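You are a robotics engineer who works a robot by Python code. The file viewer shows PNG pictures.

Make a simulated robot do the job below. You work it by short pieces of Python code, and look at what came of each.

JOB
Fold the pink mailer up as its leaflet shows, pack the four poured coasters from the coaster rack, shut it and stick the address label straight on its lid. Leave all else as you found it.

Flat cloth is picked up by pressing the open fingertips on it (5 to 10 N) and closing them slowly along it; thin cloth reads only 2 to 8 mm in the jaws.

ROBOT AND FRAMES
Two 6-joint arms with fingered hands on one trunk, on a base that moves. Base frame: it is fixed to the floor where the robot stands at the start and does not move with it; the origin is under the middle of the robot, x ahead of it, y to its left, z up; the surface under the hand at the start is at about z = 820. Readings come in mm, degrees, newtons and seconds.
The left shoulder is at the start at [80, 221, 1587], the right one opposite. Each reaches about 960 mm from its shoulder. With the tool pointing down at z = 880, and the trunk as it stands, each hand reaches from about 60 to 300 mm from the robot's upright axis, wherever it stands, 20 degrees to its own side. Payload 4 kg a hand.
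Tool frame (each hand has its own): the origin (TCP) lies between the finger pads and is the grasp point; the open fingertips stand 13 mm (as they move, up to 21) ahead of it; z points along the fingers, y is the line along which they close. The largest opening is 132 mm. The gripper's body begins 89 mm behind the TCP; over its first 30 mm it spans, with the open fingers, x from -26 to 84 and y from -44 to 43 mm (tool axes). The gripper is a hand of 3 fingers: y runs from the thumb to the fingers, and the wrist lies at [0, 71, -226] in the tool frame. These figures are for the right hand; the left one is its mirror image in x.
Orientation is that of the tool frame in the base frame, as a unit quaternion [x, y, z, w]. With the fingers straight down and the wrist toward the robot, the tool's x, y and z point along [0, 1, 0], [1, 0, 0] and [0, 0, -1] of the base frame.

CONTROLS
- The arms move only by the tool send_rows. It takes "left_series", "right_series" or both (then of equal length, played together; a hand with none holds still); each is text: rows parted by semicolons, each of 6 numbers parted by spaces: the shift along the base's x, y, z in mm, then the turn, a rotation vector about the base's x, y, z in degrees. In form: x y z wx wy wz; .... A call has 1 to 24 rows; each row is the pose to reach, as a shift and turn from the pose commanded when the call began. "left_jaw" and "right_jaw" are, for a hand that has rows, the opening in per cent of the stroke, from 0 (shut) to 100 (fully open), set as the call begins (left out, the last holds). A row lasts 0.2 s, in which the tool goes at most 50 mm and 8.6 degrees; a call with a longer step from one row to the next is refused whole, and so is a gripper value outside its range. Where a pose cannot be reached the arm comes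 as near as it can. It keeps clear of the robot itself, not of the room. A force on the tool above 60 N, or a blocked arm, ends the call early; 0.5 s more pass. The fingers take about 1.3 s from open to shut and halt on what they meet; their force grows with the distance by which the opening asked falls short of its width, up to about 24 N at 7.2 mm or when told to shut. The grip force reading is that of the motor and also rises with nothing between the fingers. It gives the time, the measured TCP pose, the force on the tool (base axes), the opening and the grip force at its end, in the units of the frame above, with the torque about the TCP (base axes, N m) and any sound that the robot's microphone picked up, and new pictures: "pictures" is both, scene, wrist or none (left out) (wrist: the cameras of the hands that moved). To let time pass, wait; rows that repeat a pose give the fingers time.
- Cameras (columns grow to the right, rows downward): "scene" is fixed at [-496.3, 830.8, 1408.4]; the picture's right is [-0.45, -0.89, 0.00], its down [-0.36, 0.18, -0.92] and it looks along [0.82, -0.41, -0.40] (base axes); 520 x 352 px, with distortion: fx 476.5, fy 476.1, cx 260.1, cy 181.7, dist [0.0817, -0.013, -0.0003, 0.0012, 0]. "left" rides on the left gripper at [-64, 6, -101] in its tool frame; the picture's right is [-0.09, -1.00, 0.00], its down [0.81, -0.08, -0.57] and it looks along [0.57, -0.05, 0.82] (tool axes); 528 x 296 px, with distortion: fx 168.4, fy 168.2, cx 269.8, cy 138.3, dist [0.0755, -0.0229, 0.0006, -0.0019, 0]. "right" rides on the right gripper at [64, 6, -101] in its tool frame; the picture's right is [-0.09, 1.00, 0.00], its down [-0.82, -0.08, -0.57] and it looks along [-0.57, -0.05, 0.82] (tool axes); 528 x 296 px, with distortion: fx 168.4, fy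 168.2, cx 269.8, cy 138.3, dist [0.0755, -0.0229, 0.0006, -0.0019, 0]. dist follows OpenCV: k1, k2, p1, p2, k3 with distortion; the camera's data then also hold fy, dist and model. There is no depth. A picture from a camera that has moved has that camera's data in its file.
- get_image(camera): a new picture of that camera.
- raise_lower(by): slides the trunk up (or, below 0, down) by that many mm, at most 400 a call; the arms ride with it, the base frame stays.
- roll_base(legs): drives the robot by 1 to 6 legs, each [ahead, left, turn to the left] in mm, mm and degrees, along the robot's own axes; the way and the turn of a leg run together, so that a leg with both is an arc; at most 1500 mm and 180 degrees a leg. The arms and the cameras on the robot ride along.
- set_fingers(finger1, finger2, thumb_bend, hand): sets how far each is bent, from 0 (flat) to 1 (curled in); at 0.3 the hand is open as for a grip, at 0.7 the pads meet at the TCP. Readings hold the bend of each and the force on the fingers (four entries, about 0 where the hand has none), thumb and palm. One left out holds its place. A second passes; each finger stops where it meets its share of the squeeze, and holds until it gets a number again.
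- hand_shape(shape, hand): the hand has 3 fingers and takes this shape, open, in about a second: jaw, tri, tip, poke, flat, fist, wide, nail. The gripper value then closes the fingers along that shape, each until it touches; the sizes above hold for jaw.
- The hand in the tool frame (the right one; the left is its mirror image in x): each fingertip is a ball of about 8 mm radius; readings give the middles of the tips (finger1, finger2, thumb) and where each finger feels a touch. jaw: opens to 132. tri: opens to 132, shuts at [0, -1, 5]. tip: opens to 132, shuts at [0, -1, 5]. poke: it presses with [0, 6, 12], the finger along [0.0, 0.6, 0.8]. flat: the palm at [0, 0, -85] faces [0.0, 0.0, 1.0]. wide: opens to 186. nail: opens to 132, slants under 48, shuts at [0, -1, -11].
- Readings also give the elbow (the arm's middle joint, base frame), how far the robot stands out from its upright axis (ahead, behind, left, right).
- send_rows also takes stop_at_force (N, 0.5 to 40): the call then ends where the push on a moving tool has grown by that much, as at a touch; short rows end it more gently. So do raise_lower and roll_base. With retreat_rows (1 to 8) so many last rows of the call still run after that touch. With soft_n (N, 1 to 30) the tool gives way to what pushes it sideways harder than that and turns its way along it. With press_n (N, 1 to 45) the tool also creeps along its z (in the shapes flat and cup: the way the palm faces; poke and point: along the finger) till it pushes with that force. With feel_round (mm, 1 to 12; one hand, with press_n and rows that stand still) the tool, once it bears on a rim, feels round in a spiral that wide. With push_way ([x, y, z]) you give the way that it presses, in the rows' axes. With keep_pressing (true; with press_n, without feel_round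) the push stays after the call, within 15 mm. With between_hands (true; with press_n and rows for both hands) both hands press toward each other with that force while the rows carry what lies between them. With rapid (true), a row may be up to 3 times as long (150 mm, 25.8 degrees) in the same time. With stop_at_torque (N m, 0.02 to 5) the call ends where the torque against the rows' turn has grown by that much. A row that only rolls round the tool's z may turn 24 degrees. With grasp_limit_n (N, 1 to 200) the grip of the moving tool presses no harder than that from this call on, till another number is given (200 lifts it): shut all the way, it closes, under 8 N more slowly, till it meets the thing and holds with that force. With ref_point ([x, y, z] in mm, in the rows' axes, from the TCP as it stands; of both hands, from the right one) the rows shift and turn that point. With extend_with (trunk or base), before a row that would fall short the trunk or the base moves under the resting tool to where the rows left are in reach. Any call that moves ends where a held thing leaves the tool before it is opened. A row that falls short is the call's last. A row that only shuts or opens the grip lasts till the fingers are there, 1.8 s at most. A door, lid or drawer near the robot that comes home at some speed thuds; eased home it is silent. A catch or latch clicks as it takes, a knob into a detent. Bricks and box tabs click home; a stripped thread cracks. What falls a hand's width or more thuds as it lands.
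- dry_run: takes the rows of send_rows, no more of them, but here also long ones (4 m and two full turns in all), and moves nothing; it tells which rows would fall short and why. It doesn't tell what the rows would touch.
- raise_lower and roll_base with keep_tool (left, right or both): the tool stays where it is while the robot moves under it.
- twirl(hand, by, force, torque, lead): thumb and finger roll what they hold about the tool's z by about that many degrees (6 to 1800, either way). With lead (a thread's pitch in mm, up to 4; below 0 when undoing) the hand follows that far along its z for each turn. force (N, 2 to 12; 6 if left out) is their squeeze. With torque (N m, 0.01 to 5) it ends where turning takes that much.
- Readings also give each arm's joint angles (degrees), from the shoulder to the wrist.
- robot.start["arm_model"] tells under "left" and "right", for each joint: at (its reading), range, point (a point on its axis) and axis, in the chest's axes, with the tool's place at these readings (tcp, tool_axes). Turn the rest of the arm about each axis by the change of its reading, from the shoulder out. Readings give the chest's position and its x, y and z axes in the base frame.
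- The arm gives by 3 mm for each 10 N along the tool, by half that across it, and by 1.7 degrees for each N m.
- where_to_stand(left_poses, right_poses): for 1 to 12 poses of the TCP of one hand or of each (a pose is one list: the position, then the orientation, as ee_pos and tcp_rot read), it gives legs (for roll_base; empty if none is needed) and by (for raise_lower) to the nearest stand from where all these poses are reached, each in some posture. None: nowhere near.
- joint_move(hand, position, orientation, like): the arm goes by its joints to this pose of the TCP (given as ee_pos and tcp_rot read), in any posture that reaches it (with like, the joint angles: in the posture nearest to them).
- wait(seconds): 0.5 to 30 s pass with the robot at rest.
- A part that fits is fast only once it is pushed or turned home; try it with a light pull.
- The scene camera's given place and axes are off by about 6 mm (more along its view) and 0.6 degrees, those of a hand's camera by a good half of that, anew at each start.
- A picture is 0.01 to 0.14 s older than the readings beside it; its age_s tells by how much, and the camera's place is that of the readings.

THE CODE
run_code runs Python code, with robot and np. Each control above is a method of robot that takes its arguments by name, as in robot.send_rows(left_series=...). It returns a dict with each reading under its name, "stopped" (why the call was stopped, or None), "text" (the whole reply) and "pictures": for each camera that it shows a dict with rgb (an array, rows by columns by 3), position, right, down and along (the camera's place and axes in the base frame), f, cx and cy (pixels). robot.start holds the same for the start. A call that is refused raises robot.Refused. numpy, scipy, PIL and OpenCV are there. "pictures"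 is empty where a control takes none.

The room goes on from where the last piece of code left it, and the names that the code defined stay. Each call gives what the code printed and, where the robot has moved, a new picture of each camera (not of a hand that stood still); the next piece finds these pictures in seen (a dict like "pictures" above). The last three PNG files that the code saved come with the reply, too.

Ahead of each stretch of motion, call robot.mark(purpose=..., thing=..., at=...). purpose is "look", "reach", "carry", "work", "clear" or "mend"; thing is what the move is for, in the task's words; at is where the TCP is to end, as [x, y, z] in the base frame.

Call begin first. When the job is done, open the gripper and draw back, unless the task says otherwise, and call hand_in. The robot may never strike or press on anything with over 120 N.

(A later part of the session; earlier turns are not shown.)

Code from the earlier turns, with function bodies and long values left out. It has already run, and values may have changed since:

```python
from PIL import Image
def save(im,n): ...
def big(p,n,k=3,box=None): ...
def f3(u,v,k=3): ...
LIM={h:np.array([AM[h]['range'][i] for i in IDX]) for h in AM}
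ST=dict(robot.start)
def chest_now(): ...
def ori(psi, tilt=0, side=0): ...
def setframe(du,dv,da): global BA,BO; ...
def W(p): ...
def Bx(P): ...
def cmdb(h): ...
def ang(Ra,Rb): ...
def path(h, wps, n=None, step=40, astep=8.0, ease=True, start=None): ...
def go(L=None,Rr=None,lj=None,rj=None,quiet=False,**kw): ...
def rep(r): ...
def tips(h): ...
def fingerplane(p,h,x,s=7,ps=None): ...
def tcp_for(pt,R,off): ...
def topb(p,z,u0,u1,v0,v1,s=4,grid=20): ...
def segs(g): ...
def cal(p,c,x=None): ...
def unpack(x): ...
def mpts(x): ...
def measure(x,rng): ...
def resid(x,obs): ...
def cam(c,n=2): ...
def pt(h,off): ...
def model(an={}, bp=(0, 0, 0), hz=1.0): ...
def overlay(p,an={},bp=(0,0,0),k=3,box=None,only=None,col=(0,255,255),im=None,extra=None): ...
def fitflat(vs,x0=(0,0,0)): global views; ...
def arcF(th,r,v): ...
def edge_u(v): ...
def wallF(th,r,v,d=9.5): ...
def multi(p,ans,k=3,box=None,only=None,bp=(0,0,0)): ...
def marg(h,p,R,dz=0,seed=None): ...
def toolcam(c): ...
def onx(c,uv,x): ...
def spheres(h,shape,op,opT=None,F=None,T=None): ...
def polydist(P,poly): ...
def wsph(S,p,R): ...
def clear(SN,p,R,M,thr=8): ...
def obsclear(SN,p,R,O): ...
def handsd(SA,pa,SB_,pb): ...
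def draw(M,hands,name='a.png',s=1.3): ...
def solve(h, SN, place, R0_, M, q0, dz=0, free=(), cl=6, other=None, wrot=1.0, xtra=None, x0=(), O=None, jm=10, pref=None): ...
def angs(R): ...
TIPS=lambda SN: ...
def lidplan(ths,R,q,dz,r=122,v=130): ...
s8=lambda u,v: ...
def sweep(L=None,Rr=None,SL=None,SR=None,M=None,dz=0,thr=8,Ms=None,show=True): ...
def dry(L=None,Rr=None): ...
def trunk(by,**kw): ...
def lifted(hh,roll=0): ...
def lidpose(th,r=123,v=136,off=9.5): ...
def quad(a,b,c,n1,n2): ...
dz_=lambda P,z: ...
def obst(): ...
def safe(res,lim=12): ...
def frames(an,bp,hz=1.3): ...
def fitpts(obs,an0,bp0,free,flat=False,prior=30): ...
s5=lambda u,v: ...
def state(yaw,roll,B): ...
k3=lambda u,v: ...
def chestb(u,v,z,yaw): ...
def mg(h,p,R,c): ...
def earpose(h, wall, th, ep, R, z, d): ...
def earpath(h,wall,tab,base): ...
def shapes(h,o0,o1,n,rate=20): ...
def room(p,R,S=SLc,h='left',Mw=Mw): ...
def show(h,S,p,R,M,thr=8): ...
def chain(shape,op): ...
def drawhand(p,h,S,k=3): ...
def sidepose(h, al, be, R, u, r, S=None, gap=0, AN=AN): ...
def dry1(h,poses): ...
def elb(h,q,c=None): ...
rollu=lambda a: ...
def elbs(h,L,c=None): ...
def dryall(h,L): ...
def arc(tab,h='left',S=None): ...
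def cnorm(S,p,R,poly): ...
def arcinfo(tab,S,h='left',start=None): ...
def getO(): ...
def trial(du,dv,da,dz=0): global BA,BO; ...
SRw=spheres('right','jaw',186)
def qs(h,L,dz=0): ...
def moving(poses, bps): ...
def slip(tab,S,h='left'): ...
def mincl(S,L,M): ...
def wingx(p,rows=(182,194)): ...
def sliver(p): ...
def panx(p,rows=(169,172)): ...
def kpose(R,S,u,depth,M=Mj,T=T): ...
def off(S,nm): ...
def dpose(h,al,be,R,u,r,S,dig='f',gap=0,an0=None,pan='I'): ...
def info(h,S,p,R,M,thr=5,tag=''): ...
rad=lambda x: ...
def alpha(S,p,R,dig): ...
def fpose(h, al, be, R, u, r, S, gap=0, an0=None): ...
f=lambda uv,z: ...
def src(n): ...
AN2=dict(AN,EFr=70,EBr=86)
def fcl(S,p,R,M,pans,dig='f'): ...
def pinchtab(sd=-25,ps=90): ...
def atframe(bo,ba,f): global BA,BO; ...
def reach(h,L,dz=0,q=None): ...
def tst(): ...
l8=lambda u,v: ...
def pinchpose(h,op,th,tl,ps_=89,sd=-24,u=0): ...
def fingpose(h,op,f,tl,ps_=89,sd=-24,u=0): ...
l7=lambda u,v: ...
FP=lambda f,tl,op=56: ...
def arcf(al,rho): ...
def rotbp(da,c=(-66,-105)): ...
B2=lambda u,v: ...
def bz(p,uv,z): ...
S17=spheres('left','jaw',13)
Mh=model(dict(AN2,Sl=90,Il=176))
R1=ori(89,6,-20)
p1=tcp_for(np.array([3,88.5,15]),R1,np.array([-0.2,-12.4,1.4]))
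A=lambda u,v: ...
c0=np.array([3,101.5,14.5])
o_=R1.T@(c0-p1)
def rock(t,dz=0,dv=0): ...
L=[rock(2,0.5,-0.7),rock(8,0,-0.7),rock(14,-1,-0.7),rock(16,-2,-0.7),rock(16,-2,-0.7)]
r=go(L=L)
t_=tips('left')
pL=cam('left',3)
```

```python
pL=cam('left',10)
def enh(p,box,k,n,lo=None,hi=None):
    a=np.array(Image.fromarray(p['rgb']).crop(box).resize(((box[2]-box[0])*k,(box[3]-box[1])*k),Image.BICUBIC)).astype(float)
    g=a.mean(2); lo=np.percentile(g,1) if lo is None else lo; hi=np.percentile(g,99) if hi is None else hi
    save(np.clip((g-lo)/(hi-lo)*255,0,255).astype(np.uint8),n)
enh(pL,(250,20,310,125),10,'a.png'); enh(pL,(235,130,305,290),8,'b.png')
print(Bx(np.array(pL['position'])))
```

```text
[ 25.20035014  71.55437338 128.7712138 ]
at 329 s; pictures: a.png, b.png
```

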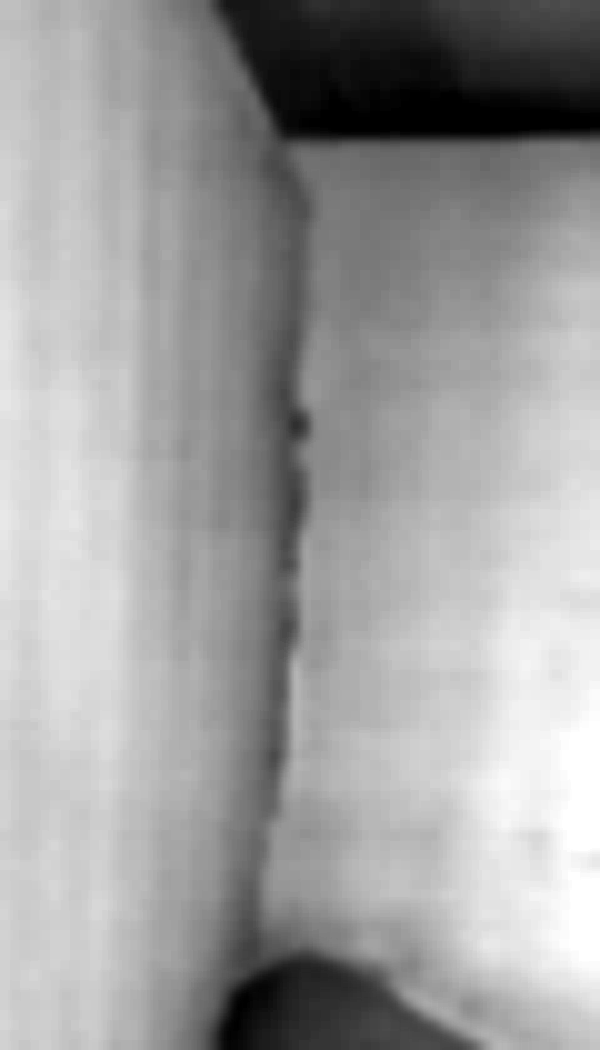

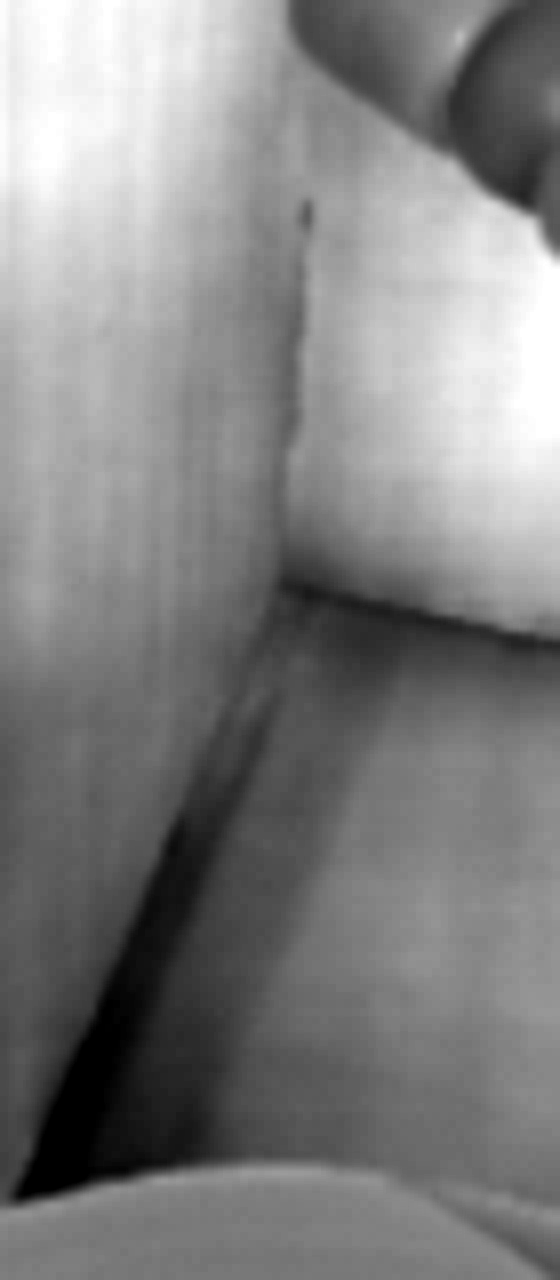

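```python
print([k for k in ST if k not in robot.start]); print([k for k in robot.start])
A=lambda u,v: f3(u,v,10)+[250,20]
B2=lambda u,v: f3(u,v,8)+[235,130]
for q in [(283,135),(310,205),(303,330),(300,425),(310,425),(305,500),(298,640),(280,800),(262,880)]: print(q,bz(pL,A(*q),2.7))
for q in [(305,215),(307,300),(302,420),(288,500),(283,580)]: print(q,bz(pL,B2(*q),2.7))
pS=cam('scene',6); big(pS,'c.png',12,(195,195,285,265))
```

```text
["left joints allow a turn about the tool's z of", "right joints allow a turn about the tool's z of", 'stopped in row 6 (right hand)', 'left_touch', 'stopped in row 8 (left hand)', 'right_touch', 'left_mean force', 'right_mean force', 'stops so far', 'stopped in row 4 (left hand)', 'left hand out of reach, approached as far as the arm can', 'stopped in row 5 (left hand)', 'stopped in row 5 (right hand)', 'stopped in row 3 (left hand)', 'stopped in row 2 (left hand)']
['stopped', 'text', 'clock', 'left_ee_pos', 'left_tcp_rot', 'left_force', 'left_moment', 'left_opening', 'left_grip_force', 'left_shape', 'left_bend', 'left_finger forces', 'left_fingertips', 'left_joint angles', 'left_elbow', 'right_ee_pos', 'right_tcp_rot', 'right_force', 'right_moment', 'right_opening', 'right_grip_force', 'right_shape', 'right_bend', 'right_finger forces', 'right_fingertips', 'right_joint angles', 'right_elbow', 'trunk travel left (down, up)', 'robot x, y, heading', 'stands out', 'chest position', 'chest axes', 'pictures', 'arm_model']
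(283, 135) [[ 64.1 100.1   2.7]]
(310, 205) [[60.  97.9  2.7]]
(303, 330) [[52.6 97.7  2.7]]
(300, 425) [[46.7 97.4  2.7]]
(310, 425) [[46.7 96.7  2.7]]
(305, 500) [[41.9 96.6  2.7]]
(298, 640) [[32.7 96.3  2.7]]
(280, 800) [[21.4 96.6  2.7]]
(262, 880) [[15.5 97.5  2.7]]
(305, 215) [[-23.7  96.8   2.7]]
(307, 300) [[-32.8  95.9   2.7]]
(302, 420) [[-46.4  95.4   2.7]]
(288, 500) [[-55.9  96.2   2.7]]
(283, 580) [[-65.6  96.    2.7]]
at 329 s; pictures: c.png
```

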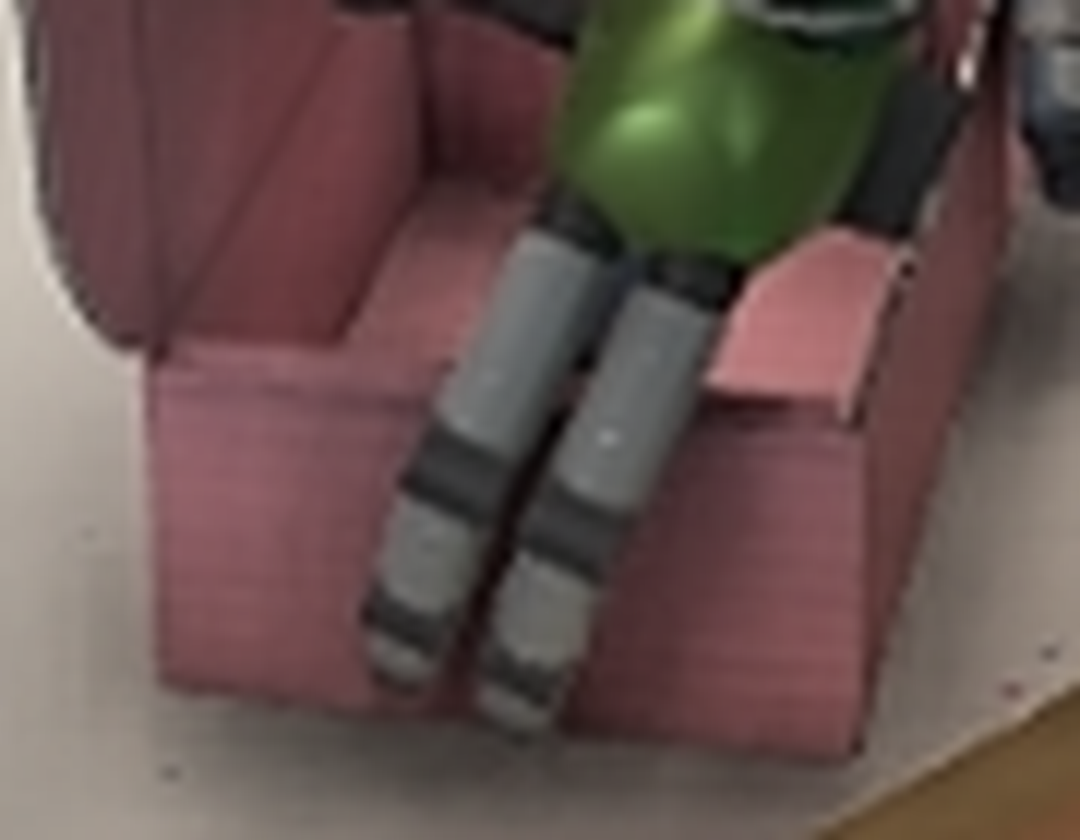

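```python
print('outer top',bz(pL,k3(653,20),69.5),bz(pL,k3(660,300),69.5),bz(pL,k3(663,600),69.5),bz(pL,k3(661,840),69.5))
for z in (70,72,74): print('inner top',z,bz(pL,k3(702,20),z),bz(pL,k3(700,300),z),bz(pL,k3(695,600),z),bz(pL,k3(688,840),z))
setframe(0,-3,0); O=getO(); ch=chest_now()
S19=spheres('left','jaw',17)
Mh=model(dict(AN2,Sl=90,Il=172))
def lean(sd,tl=4,z=None,u=3,v=102):
    R=ori(89,tl,sd); z=z or 10.5+12*np.sin(np.radians(-sd))
    return tcp_for(np.array([u,v,z]),R,[0,0,4]),R
L=[lean(s) for s in (-24,-30,-36,-42,-48)]
for p,R in L: info('left',S19,p,R,Mh,4)
print(dryall('left',L),elbs('left',L),qs('left',L))
```

```text
outer top [[ 50.8 105.6  69.5]] [[ 21.6 105.5  69.5]] [[-21.4 105.   69.5]] [[-65.2 104.6  69.5]]
inner top 70 [[50.5 99.7 70. ]] [[22.1 99.9 70. ]] [[-19.9  99.8  70. ]] [[-62.6  99.7  70. ]]
inner top 72 [[49.7 98.7 72. ]] [[22.2 98.9 72. ]] [[-18.3  98.8  72. ]] [[-59.6  98.7  72. ]]
inner top 74 [[48.8 97.8 74. ]] [[22.3 97.9 74. ]] [[-16.8  97.9  74. ]] [[-56.7  97.8  74. ]]
 [1, 102, 19] [89, 4, -24] {'th': [3, 86, 14], 'f1': [15, 118, 20], 'f2': [-7, 119, 11]} {'thtip-base': 3.8, 'f2tip-EFl': 2.5, 'f1tip-EBl': 1.7, 'f1tip-Sl': 0.4, 'f2tip-Sl': 1.5, 'f13-Sl': 3.8, 'thtip-Il': -1.3, 'th3-Il': 1.9, 'f2tip-table': 2.8} {}
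 [1, 102, 20] [89, 4, -30] {'th': [3, 86, 15], 'f1': [14, 118, 23], 'f2': [-7, 119, 11]} {'f2tip-EFl': 2.5, 'f1tip-EBl': 1.6, 'f1tip-Sl': 0.3, 'f2tip-Sl': 1.5, 'f13-Sl': 3.7, 'thtip-Il': -1.2, 'th3-Il': 2.0, 'f2tip-table': 2.8} {}
 [1, 102, 21] [89, 4, -36] {'th': [3, 86, 16], 'f1': [14, 118, 25], 'f2': [-6, 119, 11]} {'f2tip-EFl': 2.5, 'f1tip-EBl': 1.5, 'f1tip-Sl': 0.3, 'f2tip-Sl': 1.6, 'f13-Sl': 3.7, 'thtip-Il': -1.0, 'th3-Il': 2.1, 'f2tip-table': 2.9} {}
 [0, 102, 21] [89, 4, -42] {'th': [3, 86, 17], 'f1': [13, 118, 27], 'f2': [-5, 119, 11]} {'th1-F': 1.4, 'palm-F': 3.7, 'f2tip-EFl': 2.6, 'f1tip-EBl': 1.4, 'f1tip-Sl': 0.2, 'f2tip-Sl': 1.6, 'f13-Sl': 3.7, 'thtip-Il': -0.9, 'th3-Il': 2.1, 'f2tip-table': 2.9} {}
 [0, 102, 22] [89, 4, -48] {'th': [3, 86, 18], 'f1': [12, 118, 29], 'f2': [-4, 119, 11]} {'th1-F': -6.2, 'palm-F': 0.4, 'f2tip-EFl': 2.6, 'f1tip-EBl': 1.3, 'f1tip-Sl': 0.2, 'f2tip-Sl': 1.7, 'palm-Sl': 2.5, 'f13-Sl': 3.7, 'thtip-Il': -0.8, 'th3-Il': 2.2, 'f2tip-table': 3.0} {}
every row is in reach [(20, 237), (7, 245), (-3, 253), (-10, 262), (-13, 270)] [[-18, -15, 106, 18, -53, 115], [-20, -17, 106, 14, -46, 116], [-23, -19, 105, 8, -39, 118], [-26, -21, 104, 0, -32, 122], [-30, -22, 102, -12, -25, 131]]
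at 329 s; pictures: scene
```

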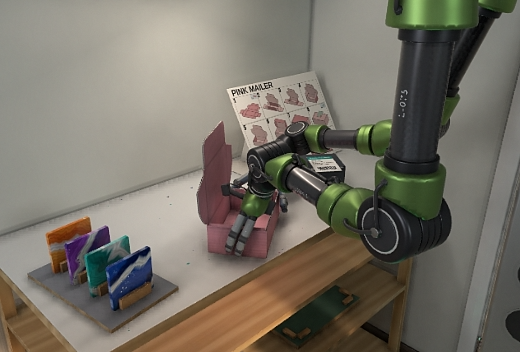

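```python
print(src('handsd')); 
Mh=model(dict(AN2,F=90,B=88,Sl=90,Il=172))
Lp=lean(-32,-2)
SR0=spheres('right','jaw',0)
res=[]
import time; t0=time.time()
for op in (0,):
  S=spheres('right','jaw',op)
  for ps in range(-240,100,20):
    for tl in range(-60,61,15):
      for sd in range(-60,61,15):
        R=ori(ps,tl,sd); z=R[:,2]
        if z[1]<0.2 or z[0]<-0.1 or z[2]>-0.45: continue
        tp={k:R@off(S,k+'tip') for k in('th','f1','f2')}; k=min(tp,key=lambda k:tp[k][2])
        for u in (30,42,52):
            p=np.array([u,104.5,70.8+8])-tp[k]
            c=clear(S,p,R,Mh,12); c={a:v for a,v in c.items() if not(a[0][:2]==k and a[1] in('Sl','Il','EBl','Dl'))}
            m=min(c.values()) if c else 12
            if m<3: continue
            d=handsd(S19,Lp,S,(p,R))
            if d[0]<8: continue
            o,q=reach('right',[(p,R)])
            if o[0][0]<8: continue
            res.append((round(min(m*2,d[0],o[0][0]),1),op,ps,tl,sd,u,k,m,round(d[0]),d[1:],o[0],np.round(q).astype(int).tolist(),round(ang(R,cmdb('right')[1]))))
res.sort(reverse=True); print(time.time()-t0,len(res))
for x in res[:25]: print(x)
```

```text
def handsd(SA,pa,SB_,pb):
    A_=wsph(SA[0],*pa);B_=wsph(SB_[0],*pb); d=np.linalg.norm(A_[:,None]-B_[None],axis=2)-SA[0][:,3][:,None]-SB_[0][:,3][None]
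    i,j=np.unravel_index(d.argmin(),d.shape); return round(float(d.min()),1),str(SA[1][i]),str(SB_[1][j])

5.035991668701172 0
at 329 s; pictures: none, as the robot has not moved
```

```python
from collections import Counter
print(list(Mh), cmdb('right')[0], angs(cmdb('right')[1]), np.round(cmdb('right')[1],2), LIM['right'])
cnt=Counter(); res=[]
S=SR0
for ps in range(-240,100,20):
    for tl in range(-60,61,15):
      for sd in range(-60,61,15):
        R=ori(ps,tl,sd); z=R[:,2]
        if z[1]<0.1 or z[0]<-0.1 or z[2]>-0.3: continue
        tp={k:R@off(S,k+'tip') for k in('th','f1','f2')}; k=min(tp,key=lambda k:tp[k][2])
        for u in (30,42,52):
            p=np.array([u,104.5,70.8+8])-tp[k]
            c=clear(S,p,R,Mh,12); c={a:v for a,v in c.items() if not(a[1] in('Sl','Il','EBl','Dl','Pl') and (a[0].endswith('tip') or a[0].endswith('3')))}
            m=min(c.values()) if c else 12
            if m<1: cnt[min(c,key=c.get)]+=1; continue
            d=handsd(S19,Lp,S,(p,R))
            if d[0]<0: cnt[d[1:]]+=1; continue
            o,q=reach('right',[(p,R)])
            res.append((round(min(m*2,d[0],o[0][0]),1),ps,tl,sd,u,k,m,round(d[0]),d[1:],o[0],np.round(q).astype(int).tolist(),round(ang(R,cmdb('right')[1]))))
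print(cnt.most_common(12)); res.sort(reverse=True)
for x in res[:25]: print(x)
```

```text
['base', 'F', 'B', 'L', 'T', 'EFl', 'EBl', 'Wl', 'Sl', 'Pl', 'Il', 'EFr', 'EBr', 'Wr', 'Sr', 'Pr', 'Ir'] [ -2.55331601 -82.39856988  37.5       ] [171, 1, -56] [[-0.11 -0.99  0.12]
 [-0.55  0.16  0.82]
 [-0.83  0.02 -0.56]] [[-107.  107.]
 [ -66.  124.]
 [   2.  147.]
 [-164.  164.]
 [-115.  115.]
 [-172.  172.]]
[(('wrist', 'T'), 122), (('cam', 'L'), 75), (('th1', 'L'), 72), (('palm', 'L'), 62), (('cam', 'th1'), 37), (('palm', 'palm'), 36), (('f2tip', 'Wl'), 32), (('palm', 'f21'), 27), (('wrist', 'Wr'), 27), (('th2', 'Pl'), 27), (('cam', 'f11'), 26), (('f12', 'Pl'), 26)]
(8.1, -140, -45, -15, 42, 'f1', 5.0, 8, ('th1', 'f21'), (62, 132, 197), [-23, 4, 81, 89, -53, 97], 66)
(3.9, -160, -45, -30, 42, 'f1', 5.9, 4, ('palm', 'f21'), (65, 119, 202), [-23, 1, 81, 96, -44, 102], 55)
(3.6, -180, -45, -60, 42, 'f1', 2.2, 4, ('th1', 'f21'), (46, 150, 195), [-19, 6, 66, 118, -55, 98], 47)
(2.5, -140, -30, 0, 42, 'f1', 7.6, 2, ('palm', 'f21'), (47, 115, 195), [-33, 2, 93, 51, -39, 125], 70)
(2.5, -180, -30, -60, 30, 'f1', 3.2, 2, ('palm', 'f21'), (48, 141, 198), [-19, 5, 73, 100, -48, 123], 33)
(1.8, -140, -30, -15, 30, 'f1', 3.2, 2, ('palm', 'f21'), (49, 140, 189), [-26, 5, 88, 64, -54, 122], 62)
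(0.0, -140, -30, 15, 42, 'f2', 1.8, 0, ('cam', 'palm'), (39, 101, 201), [-38, -1, 95, 32, -27, 133], 79)
(-74, -220, 60, -45, 30, 'th', 5.1, 12, ('cam', 'f12'), (-74, 214, 169), [-21, 17, 69, 33, -75, 247], 64)
(-75, -220, 30, -60, 30, 'f1', 3.7, 4, ('cam', 'f21'), (-75, 124, 199), [-25, 2, 87, 22, -44, 248], 43)
(-79, -220, 45, -60, 42, 'th', 3.8, 4, ('cam', 'f21'), (-79, 145, 192), [-23, 6, 82, 30, -55, 251], 54)
(-87, -240, 60, -30, 42, 'th', 3.3, 7, ('cam', 'f11'), (-87, 214, 164), [-23, 18, 72, 25, -78, 259], 71)
(-87, -240, 60, -30, 30, 'th', 6.1, 4, ('cam', 'f11'), (-87, 202, 168), [-23, 16, 75, 25, -79, 260], 71)
(-96, -240, 60, -45, 42, 'th', 5.3, 3, ('cam', 'f11'), (-96, 161, 185), [-23, 9, 81, 26, -67, 269], 73)
(-97, -240, 60, -45, 30, 'th', 5.3, 4, ('cam', 'f11'), (-97, 150, 190), [-23, 7, 84, 26, -68, 269], 73)
(-108, 80, 60, 0, 42, 'th', 2.0, 6, ('cam', 'f11'), (-108, 216, 158), [-24, 18, 73, 20, -88, 280], 89)
(-114, 80, 45, 0, 42, 'th', 3.3, 0, ('cam', 'f11'), (-114, 218, 138), [-30, 20, 76, 5, -95, 287], 90)
(-116, 60, 60, 15, 30, 'th', 5.9, 3, ('cam', 'f11'), (-116, 208, 163), [-24, 17, 75, 22, -92, 289], 100)
(-118, 80, 30, 0, 42, 'th', 1.3, 1, ('cam', 'f11'), (-118, 224, 111), [-36, 24, 75, -9, -102, 291], 93)
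(-123, 40, 60, 30, 30, 'th', 4.7, 8, ('cam', 'f12'), (-123, 207, 167), [-22, 17, 73, 27, -94, 296], 109)
(-128, 20, 60, 45, 30, 'th', 3.0, 2, ('th1', 'th1'), (-128, 201, 174), [-21, 15, 72, 34, -93, 301], 117)
(-141, 60, 15, 0, 30, 'th', 1.2, 5, ('wrist', 'cam'), (-141, 226, 83), [-43, 27, 70, -18, -115, 313], 113)
(-153, 20, 45, 30, 30, 'th', 4.7, 3, ('th1', 'th1'), (-153, 190, 163), [-27, 14, 81, 22, -101, 325], 129)
(-172, 20, 30, 15, 30, 'th', 2.2, 6, ('palm', 'th1'), (-172, 205, 133), [-34, 19, 81, 10, -112, 344], 139)
at 329 s; pictures: none, as the robot has not moved
```

```python
from scipy.optimize import minimize, differential_evolution
def ev(x,show=False):
    ps,tl,sd,u,op,ltl,lsd,lps=x
    S=spheres('right','jaw',op); R=ori(ps,tl,sd)
    tp={k:R@off(S,k+'tip') for k in('f1','f2')}; k=min(tp,key=lambda k:tp[k][2])
    p=np.array([u,104.5,70.8+8])-tp[k]
    c=clear(S,p,R,Mh,15); c={a:v for a,v in c.items() if not(a[1] in('Sl','Il','EBl','Pl') and a[0] in(k+'tip',k+'3'))}
    c={a:(v+6 if a[1] in('Sl','Il','EBl','Pl') else v) for a,v in c.items()}
    m=min(c.values()) if c else 15
    Rl=ori(lps,ltl,lsd); Lq=(tcp_for(np.array([3,102,10.5+12*np.sin(np.radians(-lsd))]),Rl,[0,0,4]),Rl)
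    cl=clear(S19,*Lq,Mh,15); cl={a:v for a,v in cl.items() if not(a[0].endswith('tip') or a[0].endswith('3'))}
    ml=min(cl.values()) if cl else 15
    d=handsd(S19,Lq,S,(p,R))
    if show: print(np.round(x),k,np.round(p),c,cl,d,reach('right',[(p,R)]),reach('left',[Lq])); return (p,R),Lq,S
    return -min(2*m,d[0],3*ml)
t0=time.time()
s=differential_evolution(ev,[(-190,-110),(-60,0),(-60,20),(25,54),(0,30),(-8,8),(-40,-20),(87,91)],maxiter=25,popsize=10,seed=1,polish=False)
print(s.fun,time.time()-t0); PR_,PL_,SP_=ev(s.x,True)
```

```text
-18.0 24.59156823158264
[-141.  -47.  -11.   50.    1.   -4.  -40.   90.] f1 [ 43. 113.  90.] {('f1tip', 'B'): 12.8, ('f1tip', 'L'): 11.8, ('th1', 'L'): 13.6, ('cam', 'L'): 10.2, ('f23', 'EBl'): 15.2, ('f22', 'EBl'): 18.1, ('f12', 'EBl'): 19.3, ('f2tip', 'EBl'): 18.0, ('th1', 'Wl'): 11.7, ('thtip', 'Wl'): 10.7, ('th2', 'Wl'): 11.4, ('f1tip', 'Wl'): 10.3, ('th3', 'Wl'): 11.1, ('f23', 'Sl'): 10.2, ('f22', 'Sl'): 10.3, ('f12', 'Sl'): 19.2, ('f2tip', 'Sl'): 14.5, ('f23', 'Pl'): 10.2, ('f22', 'Pl'): 9.0, ('f12', 'Pl'): 13.3, ('f2tip', 'Pl'): 14.5, ('f23', 'Il'): 11.6, ('f22', 'Il'): 9.0, ('f12', 'Il'): 13.3, ('f2tip', 'Il'): 19.4} {('th1', 'F'): 9.6, ('palm', 'F'): 7.9, ('f22', 'EFl'): 13.3, ('f12', 'EFl'): 14.6, ('palm', 'EFl'): 11.3, ('f12', 'EBl'): 14.9, ('f22', 'Sl'): 11.9, ('f12', 'Sl'): 13.2, ('palm', 'Sl'): 8.7, ('palm', 'Pl'): 9.5, ('palm', 'Il'): 9.7, ('th2', 'Il'): 6.6, ('f22', 'table'): 12.8} (18.3, 'th1', 'f21') ([(64, 122, 200)], array([-24.50898131,   2.14659115,  82.19626438,  92.10172641,
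       -46.87642546,  91.71041908])) ([(42, -23, 259)], array([-21.97010198, -22.25678919, 104.56372256,  15.53459791,
       -25.97321849, 112.50151231]))
at 329 s; pictures: none, as the robot has not moved
```

```python
def lean(sd,tl=4,u=3,v=99.5,op=22,zf=10.5):
    R=ori(89.5,tl,sd); S=spheres('left','jaw',op)
    p=tcp_for(np.array([u,v,0]),R,[0,0,4]); lo=min((p+R@off(S,'f2tip'))[2],(p+R@off(S,'thtip'))[2]-2.7)
    return p+[0,0,zf-lo],R
S22=spheres('left','jaw',22)
L1=path('left',[lean(-24,3),lean(-28,-4)],n=4)
L2=[lean(s,t) for s,t in ((-32,-6),(-36,-8),(-40,-9),(-43,-9))]
for p,R in L1+L2: info('left',S22,p,R,Mh,6)
print(dryall('left',L1+L2),qs('left',L1+L2)[-1]); print(sweep(L=L1+L2,SL=S22,SR=SRw,M=Mh,thr=-5))
```

```text
[2, 101, 17] [89, 11, -22] {'th': [3, 83, 10], 'f1': [15, 120, 20], 'f2': [-7, 122, 11]} {'thtip-base': -0.8, 'th3-base': 3.2, 'f2tip-EFl': 5.1, 'f1tip-EBl': 3.4, 'f13-EBl': 5.6, 'f1tip-Sl': 2.2, 'f2tip-Sl': 4.1, 'f13-Sl': 4.5, 'thtip-Il': 0.3, 'th3-Il': 3.9, 'thtip-table': 1.6, 'f2tip-table': 3.4, 'th3-table': 5.6} {}
 [2, 100, 18] [89, 6, -23] {'th': [3, 81, 13], 'f1': [15, 119, 20], 'f2': [-7, 120, 11]} {'thtip-base': 2.3, 'f2tip-base': 5.9, 'f2tip-EFl': 3.3, 'f1tip-EBl': 2.4, 'f13-EBl': 5.2, 'f1tip-Sl': 1.2, 'f23-Sl': 5.2, 'f2tip-Sl': 2.3, 'f13-Sl': 4.1, 'thtip-Il': 2.6, 'th3-Il': 5.8, 'thtip-table': 4.7, 'f2tip-table': 2.8} {}
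 [1, 99, 20] [90, 1, -25] {'th': [3, 81, 16], 'f1': [14, 118, 21], 'f2': [-7, 119, 10]} {'thtip-base': 5.6, 'f2tip-base': 4.7, 'f23-EFl': 5.6, 'f2tip-EFl': 2.1, 'f1tip-EBl': 2.0, 'f13-EBl': 5.3, 'f1tip-Sl': 0.8, 'f23-Sl': 4.5, 'f2tip-Sl': 1.1, 'f13-Sl': 4.2, 'thtip-Il': 3.9, 'f2tip-table': 2.5} {}
 [1, 100, 22] [90, -4, -28] {'th': [3, 81, 20], 'f1': [14, 119, 22], 'f2': [-7, 118, 11]} {'f2tip-base': 4.3, 'f23-EFl': 5.5, 'f2tip-EFl': 1.5, 'f1tip-EBl': 2.3, 'f1tip-Sl': 1.1, 'f23-Sl': 4.4, 'f2tip-Sl': 0.5, 'f13-Sl': 5.1, 'thtip-Il': 4.4, 'f2tip-table': 2.5} {}
 [1, 100, 23] [90, -6, -32] {'th': [3, 81, 22], 'f1': [14, 119, 23], 'f2': [-6, 118, 11]} {'f2tip-base': 4.1, 'f23-EFl': 5.3, 'f2tip-EFl': 1.1, 'f1tip-EBl': 2.5, 'f1tip-Sl': 1.3, 'f23-Sl': 4.3, 'f2tip-Sl': 0.2, 'f13-Sl': 5.4, 'thtip-Il': 4.6, 'f2tip-table': 2.5} {}
 [1, 100, 24] [90, -8, -36] {'th': [3, 81, 24], 'f1': [13, 119, 24], 'f2': [-6, 117, 10]} {'f2tip-base': 3.8, 'f23-EFl': 5.0, 'f2tip-EFl': 0.7, 'f1tip-EBl': 2.7, 'f2tip-EBl': 5.8, 'f1tip-Sl': 1.5, 'f23-Sl': 4.0, 'f2tip-Sl': -0.3, 'f13-Sl': 5.8, 'thtip-Il': 4.8, 'f2tip-table': 2.5} {}
 [0, 100, 25] [90, -9, -40] {'th': [3, 81, 25], 'f1': [13, 119, 26], 'f2': [-5, 117, 10]} {'f2tip-base': 3.6, 'f23-EFl': 4.8, 'f2tip-EFl': 0.4, 'f1tip-EBl': 2.8, 'f2tip-EBl': 5.1, 'f1tip-Sl': 1.7, 'f23-Sl': 3.7, 'f2tip-Sl': -0.6, 'f13-Sl': 6.0, 'thtip-Il': 4.9, 'f2tip-table': 2.5} {}
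 [0, 100, 25] [90, -9, -43] {'th': [3, 81, 25], 'f1': [13, 119, 27], 'f2': [-5, 117, 11]} {'f2tip-base': 3.5, 'f23-EFl': 4.7, 'f2tip-EFl': 0.3, 'f1tip-EBl': 2.9, 'f2tip-EBl': 4.8, 'f1tip-Sl': 1.8, 'f23-Sl': 3.6, 'f2tip-Sl': -0.6, 'thtip-Il': 5.0, 'f2tip-table': 2.5} {}
every row is in reach [-21, -24, 104, 26, -19, 102]
8 rows {'r J7': (13.9, 7)}
  end q {'left': [-21, -24, 104, 26, -19, 102], 'right': [4, 10, 68, 67, -61, 158]}
{'r J7': (13.9, 7)}
at 329 s; pictures: scene
```

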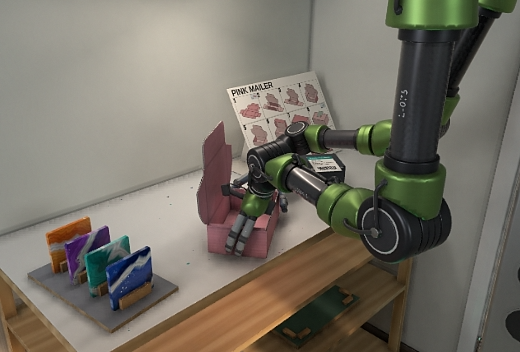

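```python
L1=[lean(-21,11),lean(-24,6),lean(-28,2)]
L2=[lean(s,t) for s,t in ((-32,0),(-36,-2),(-40,-4))]
print(dryall('left',L1+L2))
robot.mark(purpose='work',thing='left wall of the mailer',at=W(L2[-1][0]).tolist())
r=go(L=L1,lj=17)
if not r['stopped']:
    r=go(L=L2,stop_at_force=4)
t_=tips('left'); print(np.round(t_,1),(t_[0,1]+t_[1,1])/2-t_[2,1], r['left_moment'])
pL=cam('left',3); pS=cam('scene',3); big(pL,'a.png',3); big(pS,'b.png',9,(175,170,315,280))
```

```text
every row is in reach
t 329.8 stopped: None chest z 1453.0
  left box [  1.  100.1  18.8] err [-0.1  0.7 -1.1] 0.2 F [ 0.   3.1 -1. ] open 22.9 ff [1.3, 2.8, 0.1, 0.0, 1.3, 0.0]
  right box [ -3.1 -84.5  37. ] err [-0.6 -2.1 -0.5] 0.1 F [ 1.4 -1.5  1.5] open 150.2 ff [0.0, 2.2, 0.0, 0.0, 2.6, 0.0]
     left_touch: [[-12.1, 12.8, 3.9], [11.2, 10.6, 4.3], [1.7, -4.2, 2.1]]
     right_touch: [-, [-9.1, 60.7, -39.2], [-1.2, -73.3, -7.3]]
     left joints allow a turn about the tool's z of: [120.0, -30.0]
     stops so far: 1, the hardest at 64 N
t 331.1 stopped: None chest z 1452.9
  left box [-0.8 99.7 23.6] err [-1.2 -0.   0.3] 0.4 F [-0.7  3.2 -0.1] open 22.3 ff [0.7, 4.8, 0.0, 0.0, 2.4, 0.1]
  right box [ -2.9 -84.9  37.1] err [-0.3 -2.5 -0.4] 0.4 F [ 0.7 -2.1  0.2] open 150.2 ff [0.0, 0.1, 0.0, 0.1, 2.4, 0.1]
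     left_touch: [[-10.6, 10.6, 4.0], [12.5, 10.9, 4.7], [-0.2, -4.2, 0.0]]
     right_touch: [-, -, [-1.6, -72.6, -8.3]]
     left joints allow a turn about the tool's z of: [320.0, -10.0]
     stops so far: 1, the hardest at 64 N
[[ 11.7 115.7  27.3]
 [ -7.1 115.3  12.1]
 [ -1.   88.   24.1]] 27.458453477696438 [0.02, 0.04, 0.0]
at 331 s; pictures: scene, left, a.png, b.png
```

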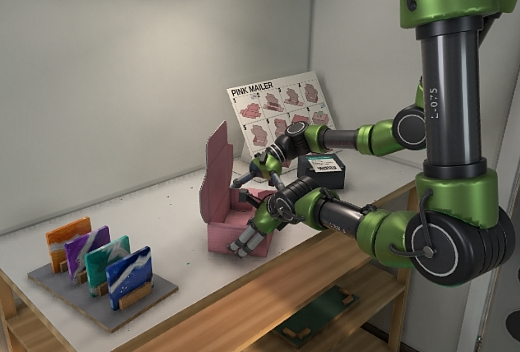

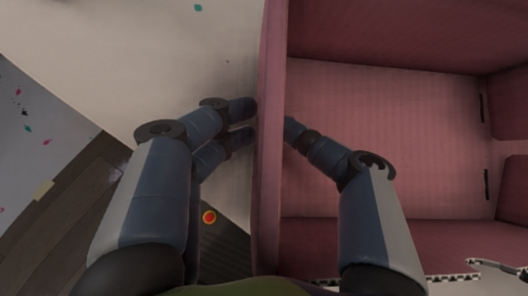

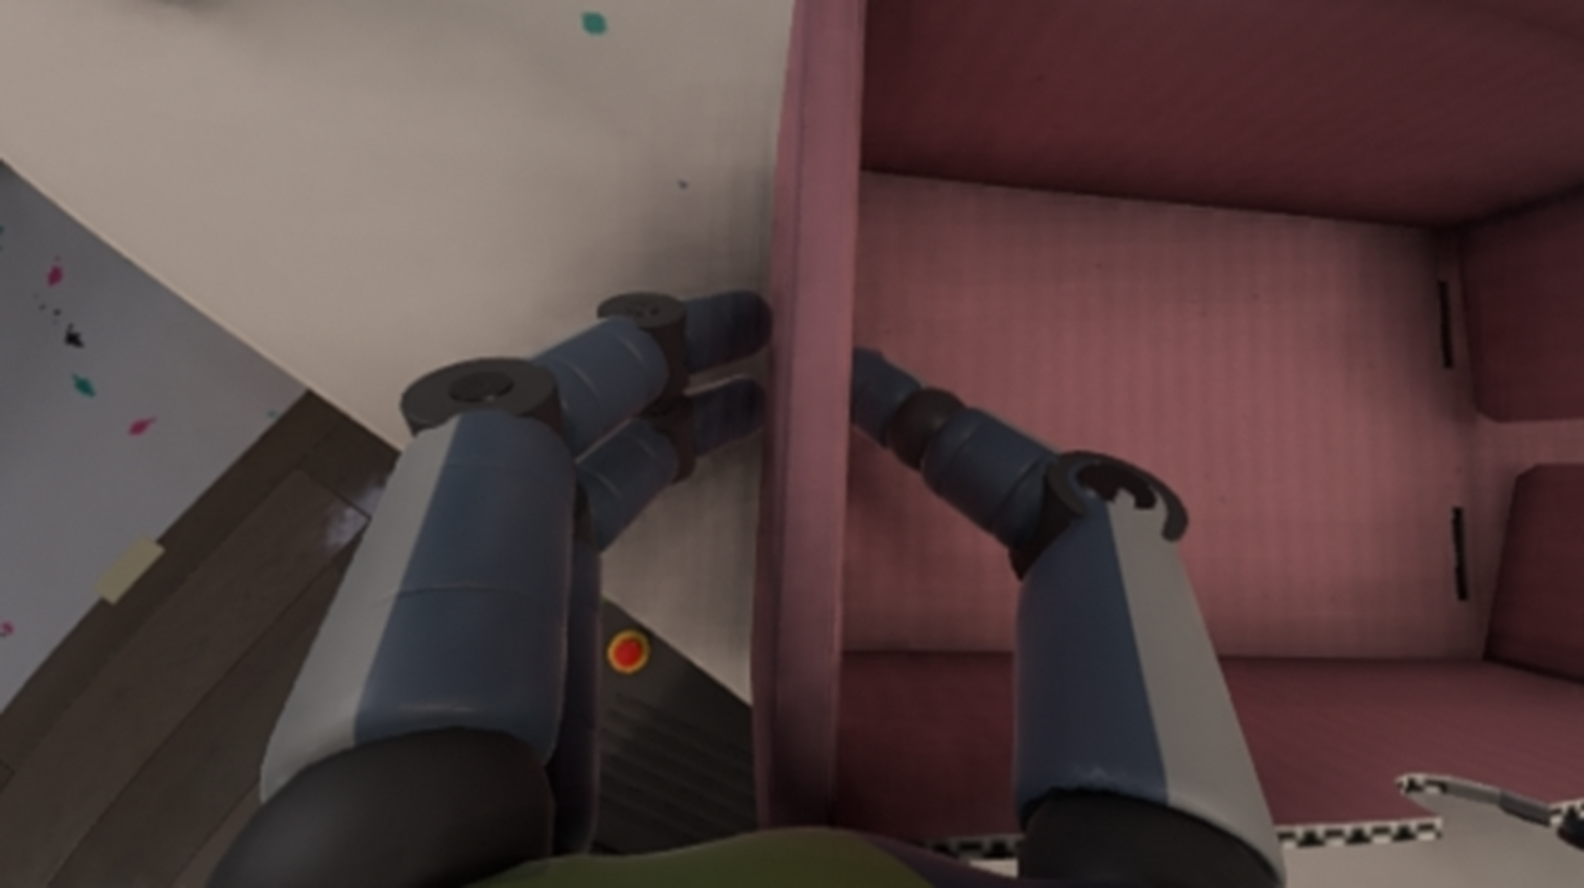

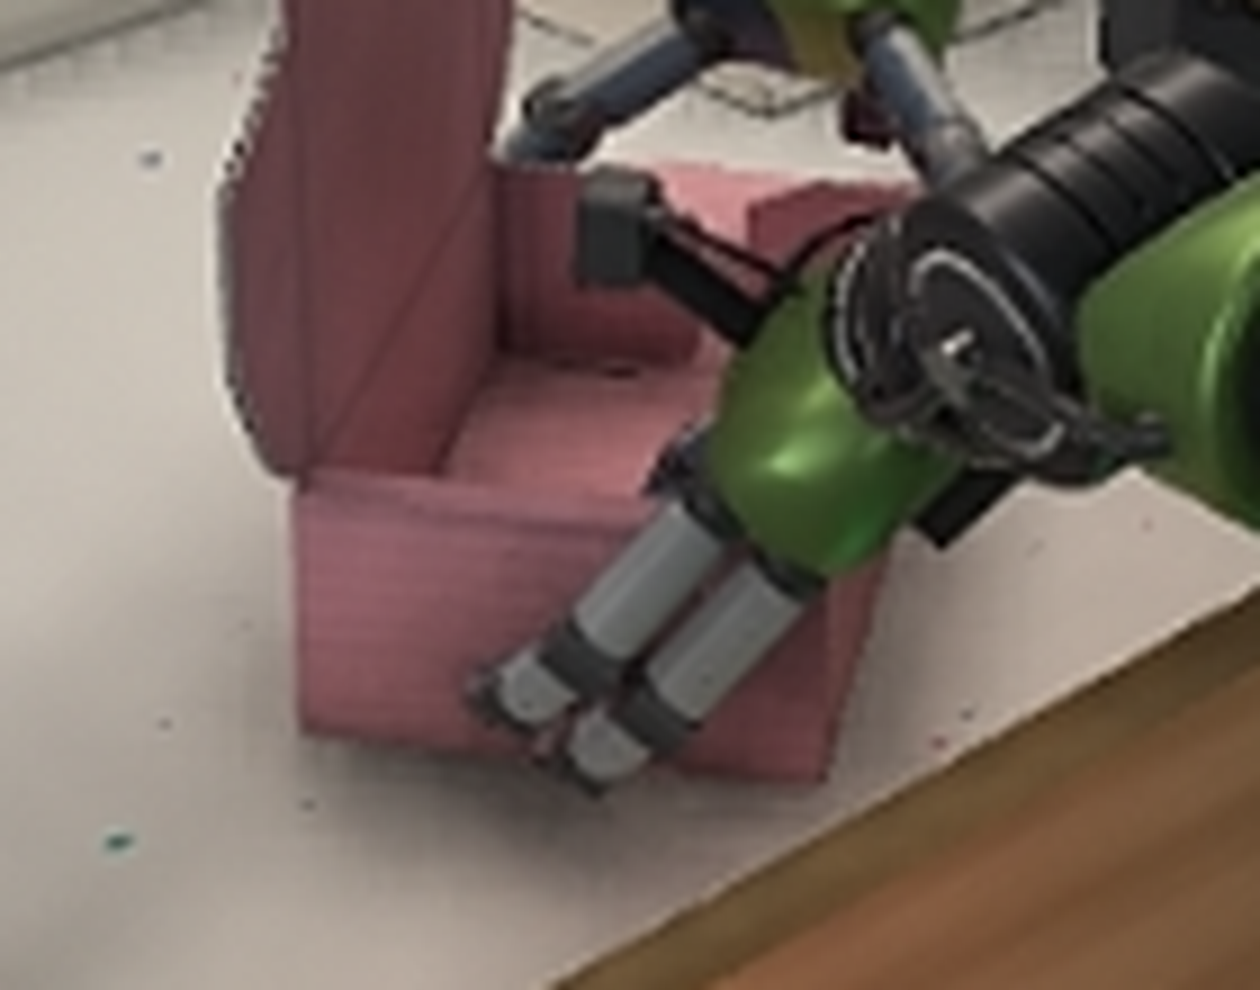

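```python
print('top',bz(pL,k3(795,400),69.5),bz(pL,k3(853,400),72),bz(pL,k3(772,400),0), Bx(np.array(pL['position'])))
Rp=ori(-141,-47,-11); Sp=spheres('right','jaw',0)
pp=np.array([46,104.5,78.8])-Rp@off(Sp,'f1tip')
p0,Ra=cmdb('right')
A1=path('right',[((-3,-100,36),ori(174,1,-56)),((-6,-135,36),ori(178,0,-56))],n=3)
A2=path('right',[((-32,-165,50),ori(180,-4,-55)),((-45,-160,100),ori(-176,-12,-50)),((-35,-90,135),ori(-165,-28,-35)),((5,20,135),ori(-148,-42,-18)),(pp+[-6,-14,24],Rp)],start=A1[-1],step=42)
So=spheres('right','wide',172)
SS=[So]*3+[spheres('right','wide',max(0,172-24*(i))) for i in range(len(A2))]
for B_,F_ in ((88,90),(80,82)):
    Mh=model(dict(AN2,F=F_,B=B_,Sl=90,Il=172)); sweep(Rr=A1+A2,SL=S22,SR=SS,M=Mh,thr=10)
print(dryall('right',A1+A2+[(pp,Rp)]),elbs('right',A1+A2)); print(len(A2))
```

```text
top [[-10.9 107.6  69.5]] [[-10.6  99.9  72. ]] [[ -3.2 107.7   0. ]] [-19.06576159 113.97447286 139.38386005]
13 rows {'r f22-F': (4.4, 0), 'r f22-EFr': (4.4, 0), 'hands palm/f22': (33.9, 11), 'hands palm/f21': (20.8, 12)}
  end q {'left': [-22, -22, 105, 16, -27, 112], 'right': [-22, 0, 88, 88, -49, 98]}
13 rows {'r f23-F': (3.0, 0), 'r f22-F': (-2.9, 0), 'r f13-F': (9.6, 0), 'r f12-F': (8.4, 0), 'r th3-B': (9.4, 0), 'r f23-EFr': (3.8, 0), 'r f22-EFr': (-2.9, 0), 'r f13-EFr': (9.6, 0), 'r f12-EFr': (8.4, 0), 'r th3-EBr': (9.4, 0), 'hands palm/f22': (33.9, 11), 'hands palm/f21': (20.8, 12)}
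  end q {'left': [-22, -22, 105, 16, -27, 112], 'right': [-22, 0, 88, 88, -49, 98]}
every row is in reach [(202, 234), (218, 240), (235, 248), (221, 258), (190, 252), (166, 242), (145, 234), (125, 227), (112, 222), (104, 219), (101, 217), (104, 213), (112, 206)]
10
at 331 s; pictures: scene
```

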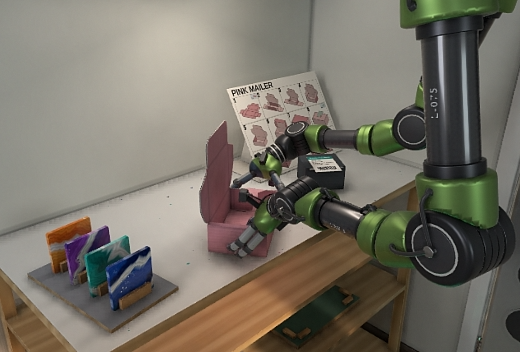

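```python
robot.mark(purpose='clear',thing='mailer',at=W(A1[-1][0]).tolist())
r=go(Rr=A1+A2[:1],rj=92,grasp_limit_n=200)
if not r['stopped']:
    robot.mark(purpose='reach',thing='top strip of the left wall of the mailer',at=W(A2[-1][0]).tolist())
    r=go(Rr=A2[1:],rj=0)
print(np.round(tips('left'),1),np.round(tips('right'),1))
pL=cam('left',3); pS=cam('scene',3); pR=cam('right',3); big(pL,'a.png',3); big(pS,'b.png',7,(160,130,340,280)); big(pR,'c.png',3)
```

```text
t 332.5 stopped: None chest z 1452.6
  left box [-0.4 98.1 23.5] err [-0.8 -1.6  0.2] 0.3 F [-0.1  0.2 -0.3] open 21.0 ff [0.1, 3.6, 0.0, 0.0, 3.7, 0.0]
  right box [ -30.  -167.3   51.1] err [ 1.6 -2.8  1.3] 0.3 F [ 0.   0.1 -0.5] open 173.3 ff [0.0, 0.0, 0.0, 0.0, 0.0, 0.0]
     left_touch: [-, [12.0, 8.7, 3.5], [0.2, -4.4, 0.4]]
     right joints allow a turn about the tool's z of: [20.0, -50.0]
     stops so far: 1, the hardest at 64 N
t 334.9 stopped: None chest z 1452.5
  left box [ -1.1 103.1  19.3] err [-1.5  3.4 -4. ] 1.7 F [ 1.1 16.6 -4.8] open 19.1 ff [1.2, 13.9, 0.1, 0.1, 5.7, 0.0]
  right box [ 35.5  89.5 119.4] err [ 2.2 -9.6  5.8] 3.6 F [  2.4 -16.2  18. ] open 126.5 ff [0.1, 0.0, 0.1, 0.0, 2.6, 0.0]
     left_touch: [[-10.9, 10.6, 3.4], [14.3, 10.3, 8.8], [-4.0, -53.2, -42.7]]
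     right_touch: [-, [-14.5, 93.5, -1.9], [4.7, -71.1, 12.2]]
     right joints allow a turn about the tool's z of: [30.0, -300.0]
     stops so far: 1, the hardest at 64 N
[[ 11.1 120.7  23.7]
 [ -7.4 116.8   8.6]
 [ -1.3  96.5  19.9]] [[ 13.7  54.2  70.6]
 [-25.2  48.8  60.4]
 [ 69.8 121.7 161.2]]
at 336 s; pictures: scene, right, left, a.png, b.png, c.png
```

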